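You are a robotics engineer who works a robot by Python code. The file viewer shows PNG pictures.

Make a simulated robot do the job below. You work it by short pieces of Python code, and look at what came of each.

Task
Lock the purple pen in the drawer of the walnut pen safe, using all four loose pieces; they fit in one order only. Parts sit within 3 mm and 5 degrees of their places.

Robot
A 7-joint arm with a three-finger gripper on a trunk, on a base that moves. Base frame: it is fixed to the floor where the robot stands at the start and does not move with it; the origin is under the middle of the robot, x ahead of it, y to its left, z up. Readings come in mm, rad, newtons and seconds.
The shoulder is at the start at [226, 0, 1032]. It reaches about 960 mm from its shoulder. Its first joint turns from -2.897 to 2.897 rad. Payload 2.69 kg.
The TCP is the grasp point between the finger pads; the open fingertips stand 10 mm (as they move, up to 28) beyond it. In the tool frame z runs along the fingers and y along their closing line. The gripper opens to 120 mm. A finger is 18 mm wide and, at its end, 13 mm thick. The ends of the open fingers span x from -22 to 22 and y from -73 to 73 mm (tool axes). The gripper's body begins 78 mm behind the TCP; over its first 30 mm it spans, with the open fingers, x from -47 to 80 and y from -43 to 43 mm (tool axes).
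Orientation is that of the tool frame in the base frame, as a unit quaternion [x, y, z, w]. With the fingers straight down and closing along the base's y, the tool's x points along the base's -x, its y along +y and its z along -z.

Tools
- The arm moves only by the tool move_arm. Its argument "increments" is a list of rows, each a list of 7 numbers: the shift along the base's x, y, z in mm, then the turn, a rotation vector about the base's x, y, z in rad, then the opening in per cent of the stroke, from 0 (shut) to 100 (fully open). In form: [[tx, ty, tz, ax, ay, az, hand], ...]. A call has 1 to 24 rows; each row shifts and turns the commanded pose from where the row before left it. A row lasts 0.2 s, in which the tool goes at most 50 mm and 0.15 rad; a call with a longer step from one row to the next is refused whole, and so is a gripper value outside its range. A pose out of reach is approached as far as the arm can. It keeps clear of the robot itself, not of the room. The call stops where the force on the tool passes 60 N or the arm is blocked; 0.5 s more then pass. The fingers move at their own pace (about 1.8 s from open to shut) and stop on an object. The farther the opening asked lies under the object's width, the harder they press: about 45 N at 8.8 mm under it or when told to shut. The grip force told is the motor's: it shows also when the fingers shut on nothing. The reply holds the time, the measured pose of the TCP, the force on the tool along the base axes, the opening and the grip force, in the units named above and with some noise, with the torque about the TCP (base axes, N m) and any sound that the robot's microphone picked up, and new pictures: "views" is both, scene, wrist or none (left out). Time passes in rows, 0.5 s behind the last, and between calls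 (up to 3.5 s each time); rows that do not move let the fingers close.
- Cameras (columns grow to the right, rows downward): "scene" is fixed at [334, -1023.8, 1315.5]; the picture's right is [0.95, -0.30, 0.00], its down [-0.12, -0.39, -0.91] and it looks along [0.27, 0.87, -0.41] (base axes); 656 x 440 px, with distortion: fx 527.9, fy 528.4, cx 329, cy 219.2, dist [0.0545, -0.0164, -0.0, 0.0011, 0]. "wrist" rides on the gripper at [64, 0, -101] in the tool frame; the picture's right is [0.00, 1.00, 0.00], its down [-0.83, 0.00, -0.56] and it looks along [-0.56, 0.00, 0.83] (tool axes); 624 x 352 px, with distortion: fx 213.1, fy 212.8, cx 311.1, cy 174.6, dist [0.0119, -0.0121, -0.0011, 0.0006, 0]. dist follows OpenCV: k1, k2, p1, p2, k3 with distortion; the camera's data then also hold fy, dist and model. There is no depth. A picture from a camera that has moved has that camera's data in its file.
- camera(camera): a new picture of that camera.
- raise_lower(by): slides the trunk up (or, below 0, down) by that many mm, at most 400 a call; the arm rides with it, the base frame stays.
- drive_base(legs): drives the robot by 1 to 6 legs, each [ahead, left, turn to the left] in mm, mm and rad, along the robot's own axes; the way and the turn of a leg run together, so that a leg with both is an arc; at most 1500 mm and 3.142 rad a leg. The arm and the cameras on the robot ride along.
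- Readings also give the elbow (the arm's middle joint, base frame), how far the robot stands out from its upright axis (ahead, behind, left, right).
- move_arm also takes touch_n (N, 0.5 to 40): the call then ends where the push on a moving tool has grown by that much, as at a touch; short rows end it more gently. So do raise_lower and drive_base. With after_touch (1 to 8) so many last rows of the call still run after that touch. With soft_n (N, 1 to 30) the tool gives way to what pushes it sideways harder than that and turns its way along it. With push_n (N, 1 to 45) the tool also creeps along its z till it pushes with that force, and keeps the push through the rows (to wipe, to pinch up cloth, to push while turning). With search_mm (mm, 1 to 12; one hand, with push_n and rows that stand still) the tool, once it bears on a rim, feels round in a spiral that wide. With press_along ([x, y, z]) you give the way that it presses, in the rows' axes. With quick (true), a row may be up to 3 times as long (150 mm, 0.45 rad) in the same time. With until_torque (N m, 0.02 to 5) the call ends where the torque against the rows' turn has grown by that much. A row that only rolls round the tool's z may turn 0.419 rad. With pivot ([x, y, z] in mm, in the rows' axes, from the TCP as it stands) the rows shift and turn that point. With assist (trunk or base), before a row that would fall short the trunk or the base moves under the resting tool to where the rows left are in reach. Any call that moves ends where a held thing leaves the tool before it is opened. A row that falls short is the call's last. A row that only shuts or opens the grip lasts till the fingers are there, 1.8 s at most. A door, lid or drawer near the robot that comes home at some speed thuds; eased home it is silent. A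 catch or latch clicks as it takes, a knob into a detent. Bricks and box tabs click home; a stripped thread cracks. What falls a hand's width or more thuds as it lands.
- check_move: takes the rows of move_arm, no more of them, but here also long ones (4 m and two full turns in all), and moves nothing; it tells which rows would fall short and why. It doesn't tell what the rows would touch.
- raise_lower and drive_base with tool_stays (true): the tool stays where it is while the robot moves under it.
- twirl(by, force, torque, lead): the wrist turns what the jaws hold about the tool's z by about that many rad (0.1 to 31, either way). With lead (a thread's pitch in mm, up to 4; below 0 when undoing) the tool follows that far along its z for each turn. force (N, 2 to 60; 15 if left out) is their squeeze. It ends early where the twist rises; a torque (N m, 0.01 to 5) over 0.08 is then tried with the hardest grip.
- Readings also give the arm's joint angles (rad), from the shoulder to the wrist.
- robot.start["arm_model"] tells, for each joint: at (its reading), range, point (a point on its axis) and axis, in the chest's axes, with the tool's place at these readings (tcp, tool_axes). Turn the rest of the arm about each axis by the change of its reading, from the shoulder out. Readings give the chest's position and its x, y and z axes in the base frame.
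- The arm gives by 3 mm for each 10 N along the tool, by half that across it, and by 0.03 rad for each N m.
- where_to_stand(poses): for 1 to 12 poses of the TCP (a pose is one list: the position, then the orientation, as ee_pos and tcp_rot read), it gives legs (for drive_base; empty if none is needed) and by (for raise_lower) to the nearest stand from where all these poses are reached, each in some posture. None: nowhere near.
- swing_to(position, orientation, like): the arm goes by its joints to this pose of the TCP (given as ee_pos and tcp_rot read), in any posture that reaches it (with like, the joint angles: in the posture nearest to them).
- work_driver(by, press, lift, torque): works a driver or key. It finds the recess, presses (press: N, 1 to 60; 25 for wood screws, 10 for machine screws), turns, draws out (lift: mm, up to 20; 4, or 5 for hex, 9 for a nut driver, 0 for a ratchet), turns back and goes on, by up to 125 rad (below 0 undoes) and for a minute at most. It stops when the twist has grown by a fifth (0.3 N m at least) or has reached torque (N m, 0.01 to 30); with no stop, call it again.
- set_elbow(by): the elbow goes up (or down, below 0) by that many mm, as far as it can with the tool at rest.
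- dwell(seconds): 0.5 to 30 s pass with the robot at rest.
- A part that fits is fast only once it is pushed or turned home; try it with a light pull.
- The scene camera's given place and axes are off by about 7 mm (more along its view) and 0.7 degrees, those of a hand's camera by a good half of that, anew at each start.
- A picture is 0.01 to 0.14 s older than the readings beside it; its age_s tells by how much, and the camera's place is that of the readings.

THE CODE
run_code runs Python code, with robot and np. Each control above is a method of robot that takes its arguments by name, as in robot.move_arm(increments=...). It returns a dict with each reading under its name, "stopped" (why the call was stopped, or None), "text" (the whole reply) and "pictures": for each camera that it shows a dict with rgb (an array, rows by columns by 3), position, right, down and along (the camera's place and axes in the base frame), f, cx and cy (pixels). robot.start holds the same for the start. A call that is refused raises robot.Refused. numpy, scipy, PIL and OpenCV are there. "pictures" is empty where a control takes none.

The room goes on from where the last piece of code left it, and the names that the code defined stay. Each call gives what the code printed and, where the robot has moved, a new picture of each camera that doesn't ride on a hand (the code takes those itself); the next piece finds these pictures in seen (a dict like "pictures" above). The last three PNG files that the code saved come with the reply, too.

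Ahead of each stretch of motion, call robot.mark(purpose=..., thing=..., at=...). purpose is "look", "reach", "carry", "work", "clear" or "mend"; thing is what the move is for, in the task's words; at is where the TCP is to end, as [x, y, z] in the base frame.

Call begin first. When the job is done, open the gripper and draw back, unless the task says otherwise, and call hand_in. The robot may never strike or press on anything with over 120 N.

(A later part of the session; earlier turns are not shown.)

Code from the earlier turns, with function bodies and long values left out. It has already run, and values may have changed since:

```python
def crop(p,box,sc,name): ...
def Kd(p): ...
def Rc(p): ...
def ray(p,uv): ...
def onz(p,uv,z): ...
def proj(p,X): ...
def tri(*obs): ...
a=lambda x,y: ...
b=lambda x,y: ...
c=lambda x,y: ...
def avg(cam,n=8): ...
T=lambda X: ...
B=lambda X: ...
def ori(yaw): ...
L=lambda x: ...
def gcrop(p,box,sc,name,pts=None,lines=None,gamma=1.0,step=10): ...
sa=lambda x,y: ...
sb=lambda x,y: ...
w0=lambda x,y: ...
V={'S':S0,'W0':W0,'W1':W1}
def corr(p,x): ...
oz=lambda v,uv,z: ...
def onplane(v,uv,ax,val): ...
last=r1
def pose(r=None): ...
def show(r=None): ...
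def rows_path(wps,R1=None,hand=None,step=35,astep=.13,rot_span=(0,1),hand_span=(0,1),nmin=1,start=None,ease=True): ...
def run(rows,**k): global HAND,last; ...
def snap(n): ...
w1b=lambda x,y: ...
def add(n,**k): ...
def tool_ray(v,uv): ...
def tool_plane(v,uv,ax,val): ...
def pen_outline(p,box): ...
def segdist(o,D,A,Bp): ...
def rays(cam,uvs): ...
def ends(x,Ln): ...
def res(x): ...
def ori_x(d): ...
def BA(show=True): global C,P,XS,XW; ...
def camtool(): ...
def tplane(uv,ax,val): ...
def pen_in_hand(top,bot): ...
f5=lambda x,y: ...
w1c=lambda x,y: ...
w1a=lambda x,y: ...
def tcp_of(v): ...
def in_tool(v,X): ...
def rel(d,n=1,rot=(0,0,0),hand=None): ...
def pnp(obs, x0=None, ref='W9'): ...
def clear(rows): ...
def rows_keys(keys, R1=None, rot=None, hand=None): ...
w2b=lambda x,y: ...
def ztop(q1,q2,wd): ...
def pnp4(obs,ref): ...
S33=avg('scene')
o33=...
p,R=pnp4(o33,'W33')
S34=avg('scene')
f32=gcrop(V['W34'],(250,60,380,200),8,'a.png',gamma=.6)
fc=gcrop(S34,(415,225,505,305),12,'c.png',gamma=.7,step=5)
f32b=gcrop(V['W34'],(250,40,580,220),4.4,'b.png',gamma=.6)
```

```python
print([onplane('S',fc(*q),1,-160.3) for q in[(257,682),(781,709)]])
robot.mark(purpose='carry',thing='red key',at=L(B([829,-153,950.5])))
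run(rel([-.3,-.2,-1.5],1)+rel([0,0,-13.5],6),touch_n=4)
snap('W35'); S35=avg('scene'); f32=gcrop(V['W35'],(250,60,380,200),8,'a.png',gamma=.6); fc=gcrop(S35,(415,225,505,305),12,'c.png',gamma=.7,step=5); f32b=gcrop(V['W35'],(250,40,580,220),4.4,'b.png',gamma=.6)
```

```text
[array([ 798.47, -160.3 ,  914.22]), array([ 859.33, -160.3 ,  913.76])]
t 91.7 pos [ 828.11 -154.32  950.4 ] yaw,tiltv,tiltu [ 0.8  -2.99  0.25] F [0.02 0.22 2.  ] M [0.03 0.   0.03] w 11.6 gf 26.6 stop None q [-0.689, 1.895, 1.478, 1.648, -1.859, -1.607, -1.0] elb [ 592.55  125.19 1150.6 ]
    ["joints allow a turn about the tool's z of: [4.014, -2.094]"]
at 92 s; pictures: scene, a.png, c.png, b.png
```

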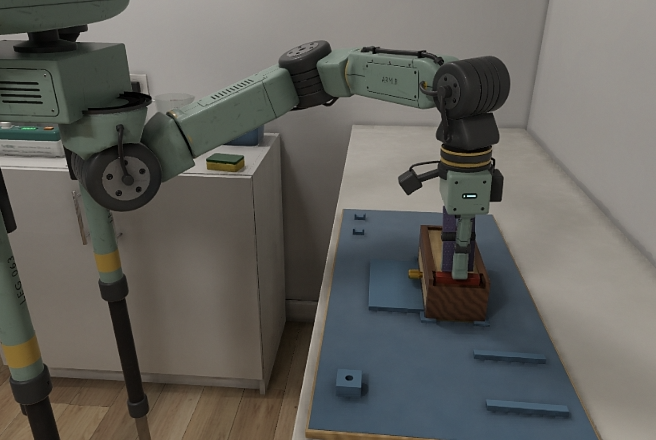

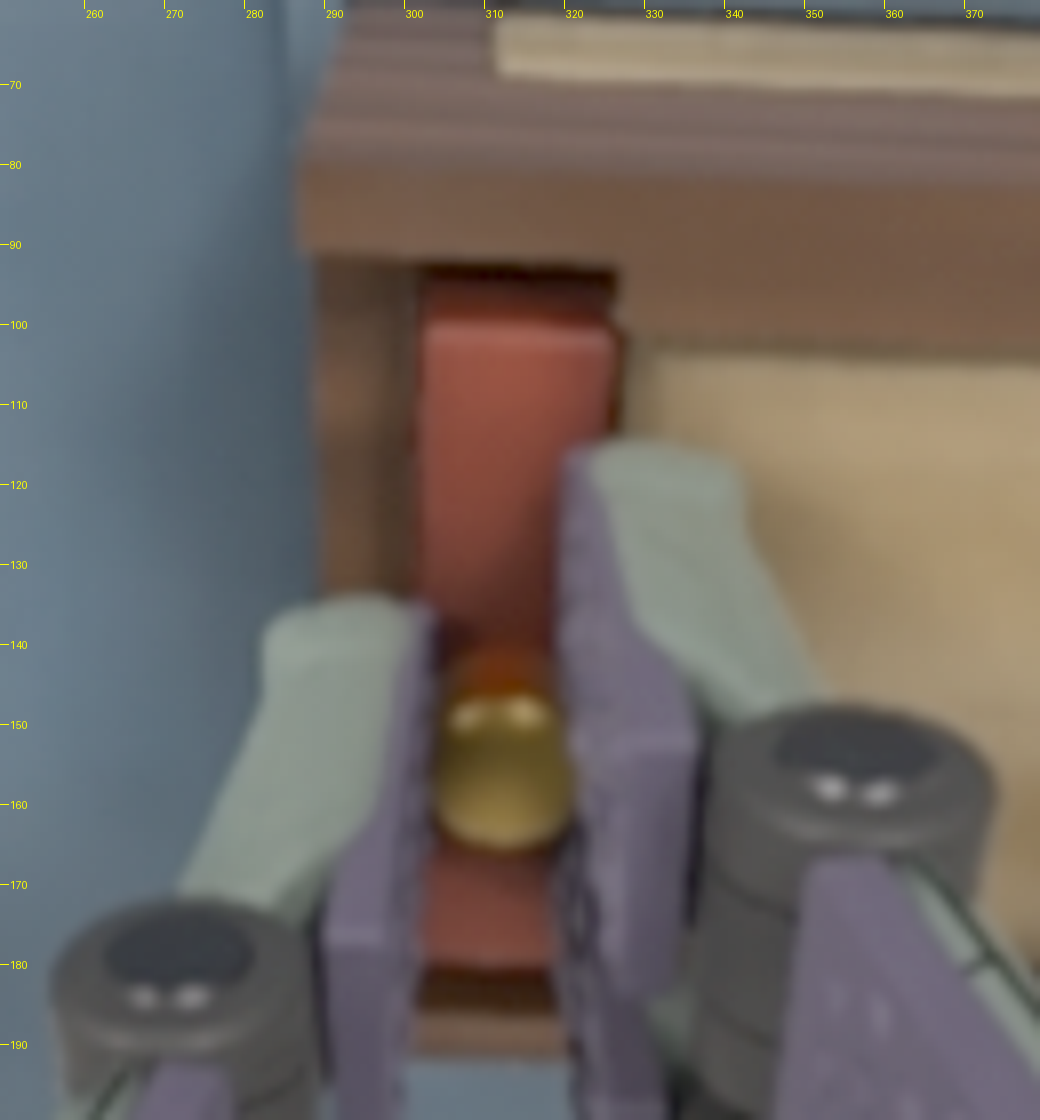

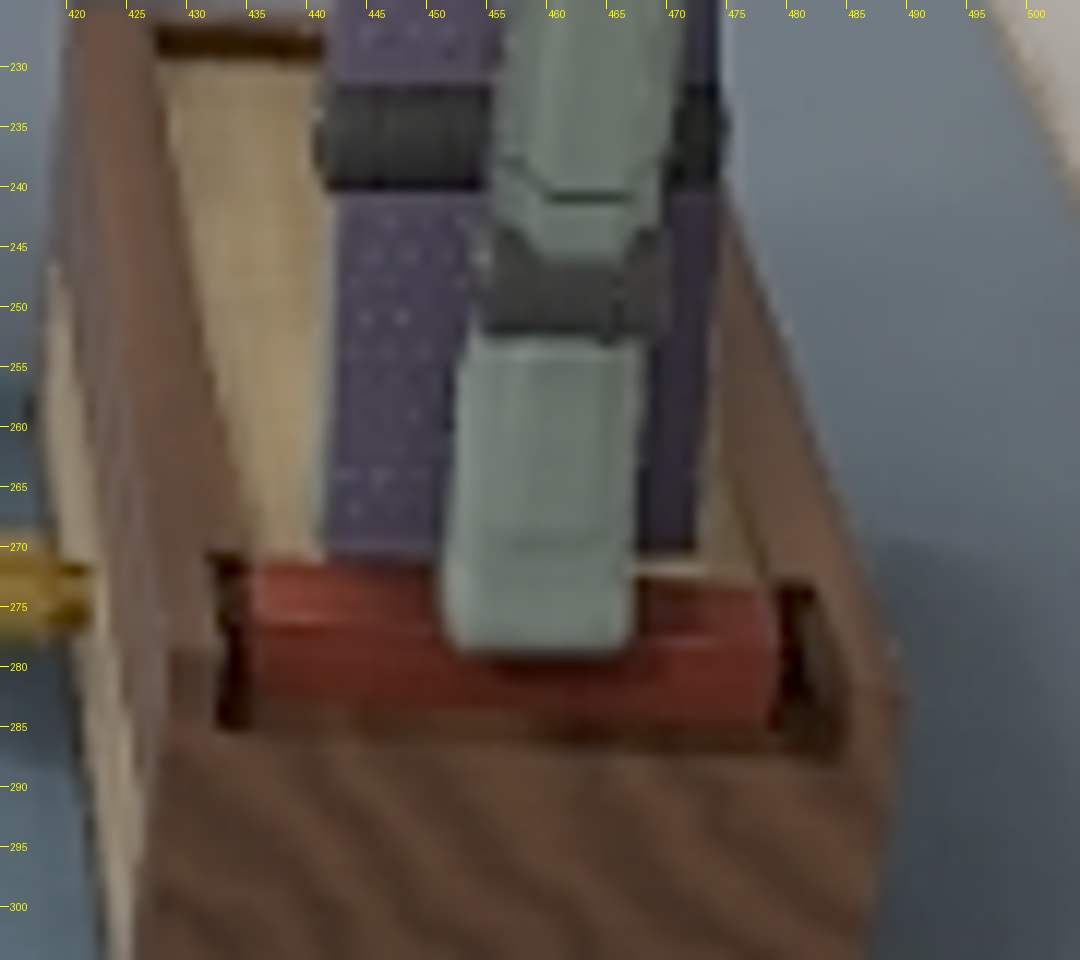

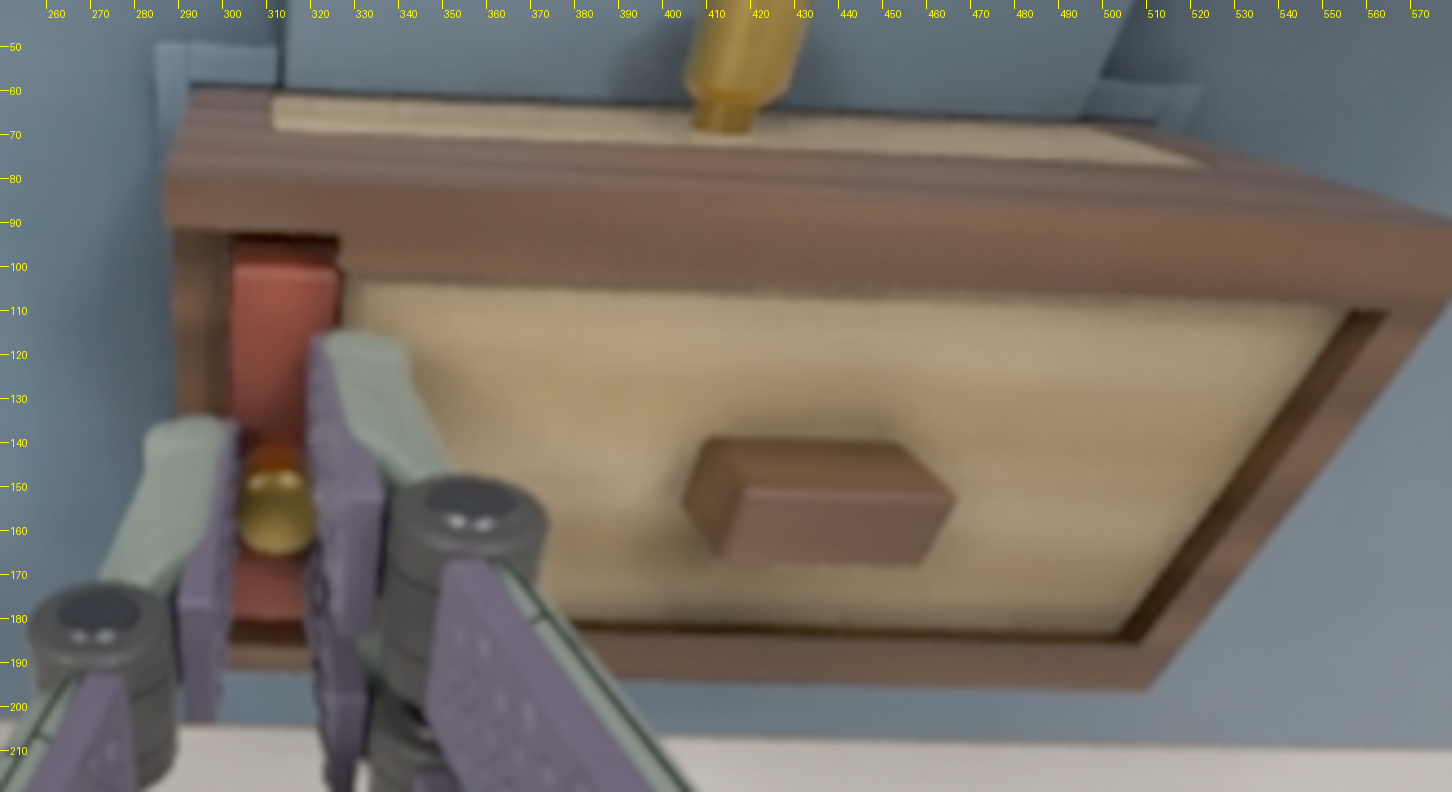

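```python
robot.mark(purpose='work',thing='red key',at=L(B([828.3,-154,950])))
z0=last['ee_pos'][2]
run(rel([0,0,-1.5],2),touch_n=5)
if z0-last['ee_pos'][2]<1.3 and (last['stopped'] or last['ft_force'][2]>2.5):
    robot.mark(purpose='clear',thing='red key',at=L(B([740,-130,1060])))
    run(rel([0,0,.8],1)+rel([0,0,0],hand=18)+rel([0,0,26],2,hand=18))
    run(rows_path([(820,-152,1010),(740,-130,1060)],ori(0),hand=100,nmin=7))
snap('W36'); S36=avg('scene'); fa=gcrop(V['W36'],(240,90,470,240),6,'a.png',gamma=.6); fc=gcrop(S36,(395,210,505,330),9,'c.png',gamma=.7)
```

```text
t 92.3 pos [ 828.2  -154.28  950.4 ] yaw,tiltv,tiltu [ 0.81 -2.97  0.36] F [-1.6   0.22  5.  ] M [0.04 0.03 0.01] w 11.6 gf 26.3 stop None q [-0.688, 1.895, 1.48, 1.644, -1.859, -1.609, -0.998] elb [ 589.75  128.37 1153.3 ]
    ["joints allow a turn about the tool's z of: [4.014, -2.094]"]
t 93.8 pos [ 829.15 -153.15  975.5 ] yaw,tiltv,tiltu [ 0.79 -2.94 -0.11] F [-0.28 -0.11 -0.5 ] M [-0.03  0.03  0.01] w 21.0 gf 0.0 stop None q [-0.686, 1.929, 1.454, 1.616, -1.894, -1.635, -0.983] elb [ 587.63  124.28 1164.1 ]
    ["joints allow a turn about the tool's z of: [4.014, -2.094]"]
t 95.5 pos [ 738.27 -128.71 1058.1 ] yaw,tiltv,tiltu [ 0.1  -0.27 -0.18] F [-0.67  0.05  0.2 ] M [ 0.01 -0.01  0.  ] w 119.5 gf 0.1 stop None q [-0.864, 2.025, 1.23, 1.775, -2.094, -1.773, -1.052] elb [ 539.08  154.49 1201.4 ]
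    ["joints allow a turn about the tool's z of: [4.014, -1.92]"]
at 96 s; pictures: scene, a.png, c.png
```

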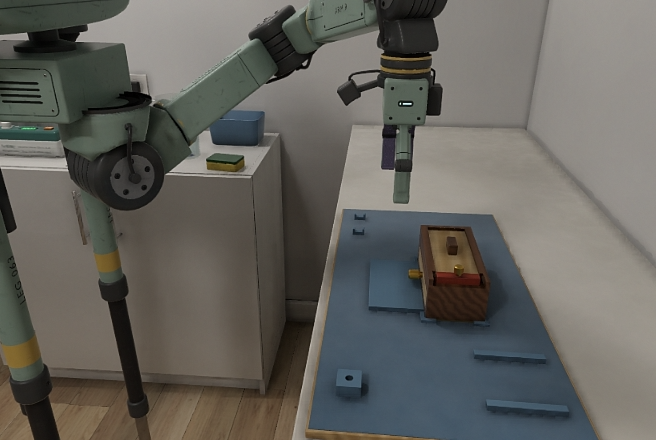

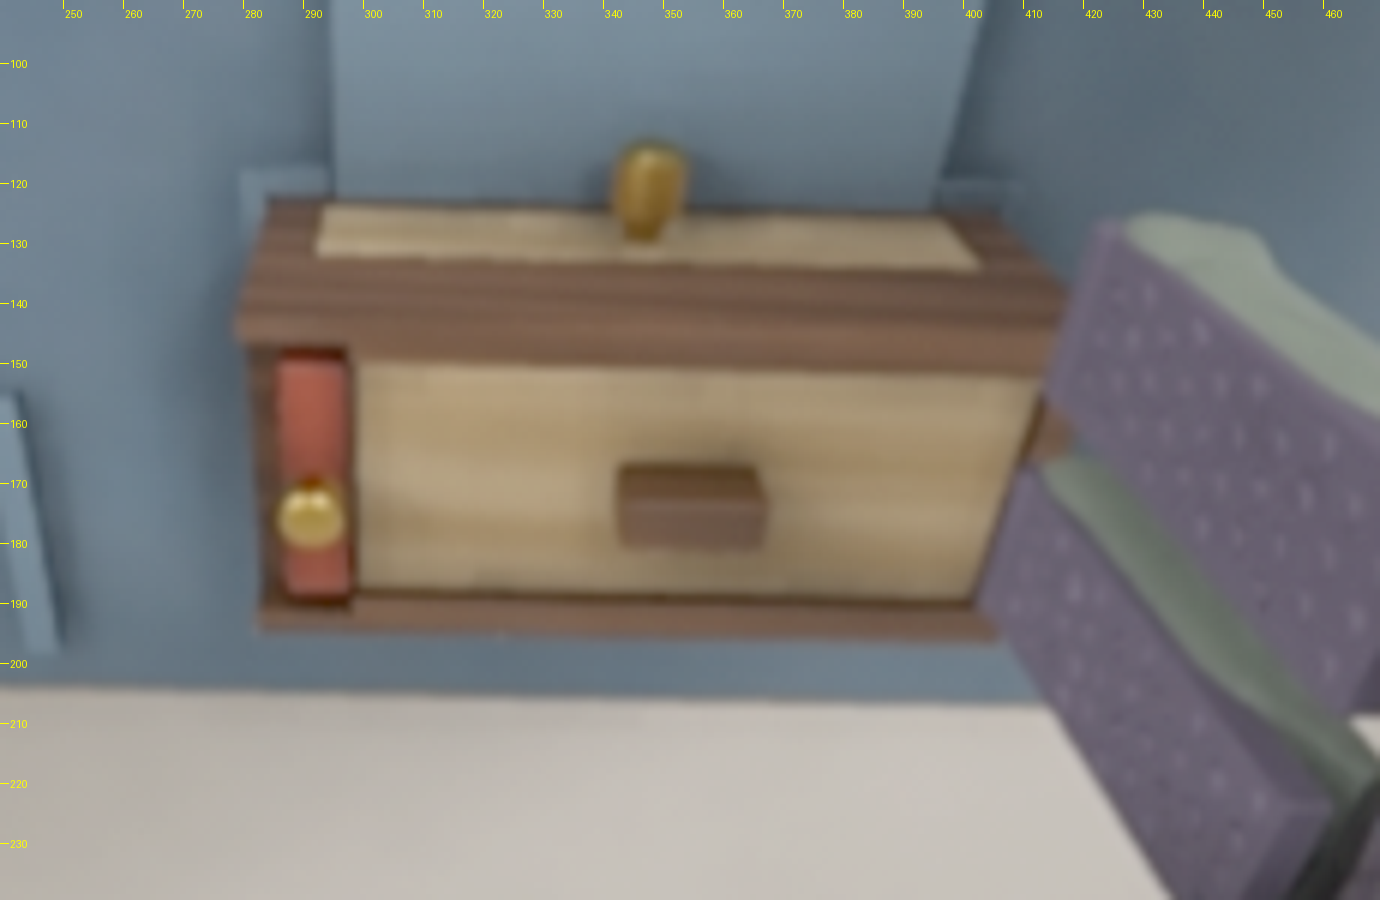

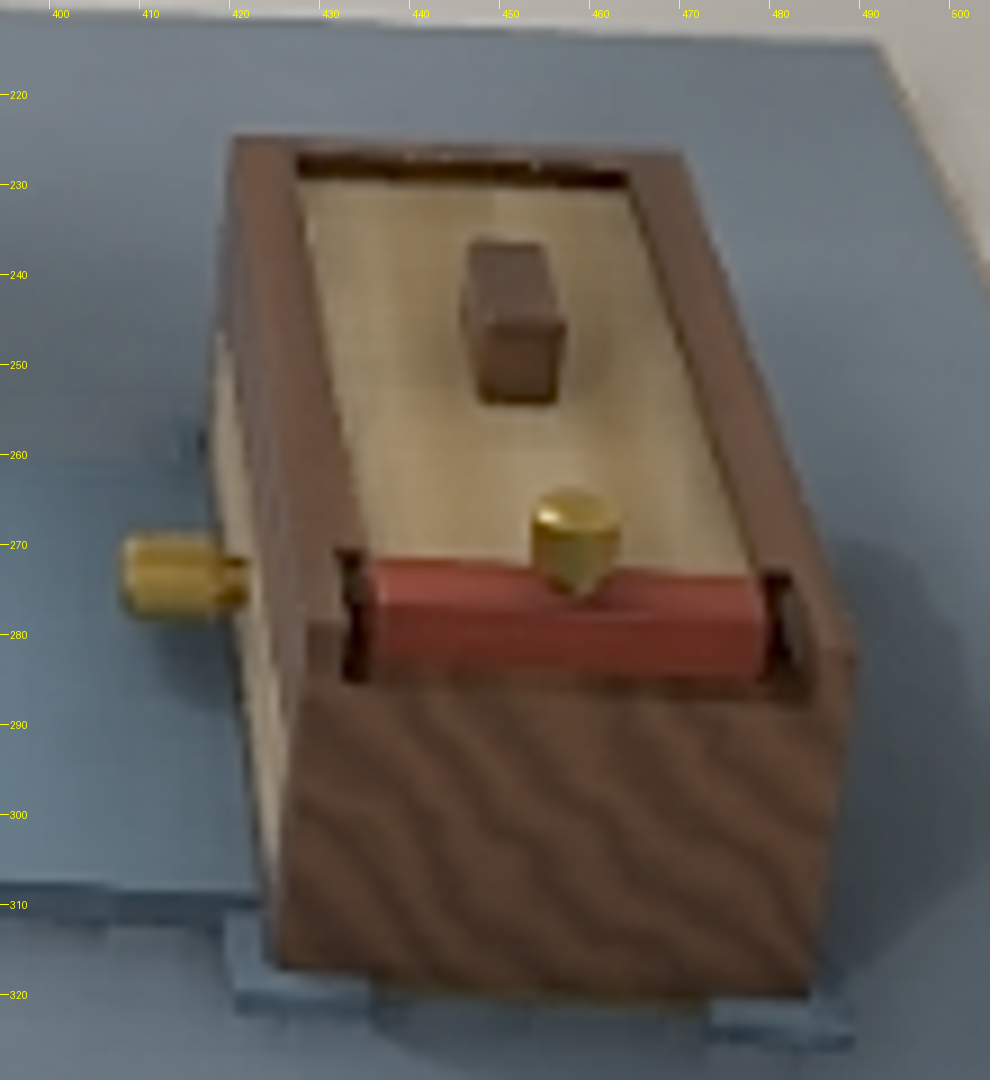

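Request:
hand_in()

```text
Handed in.
```

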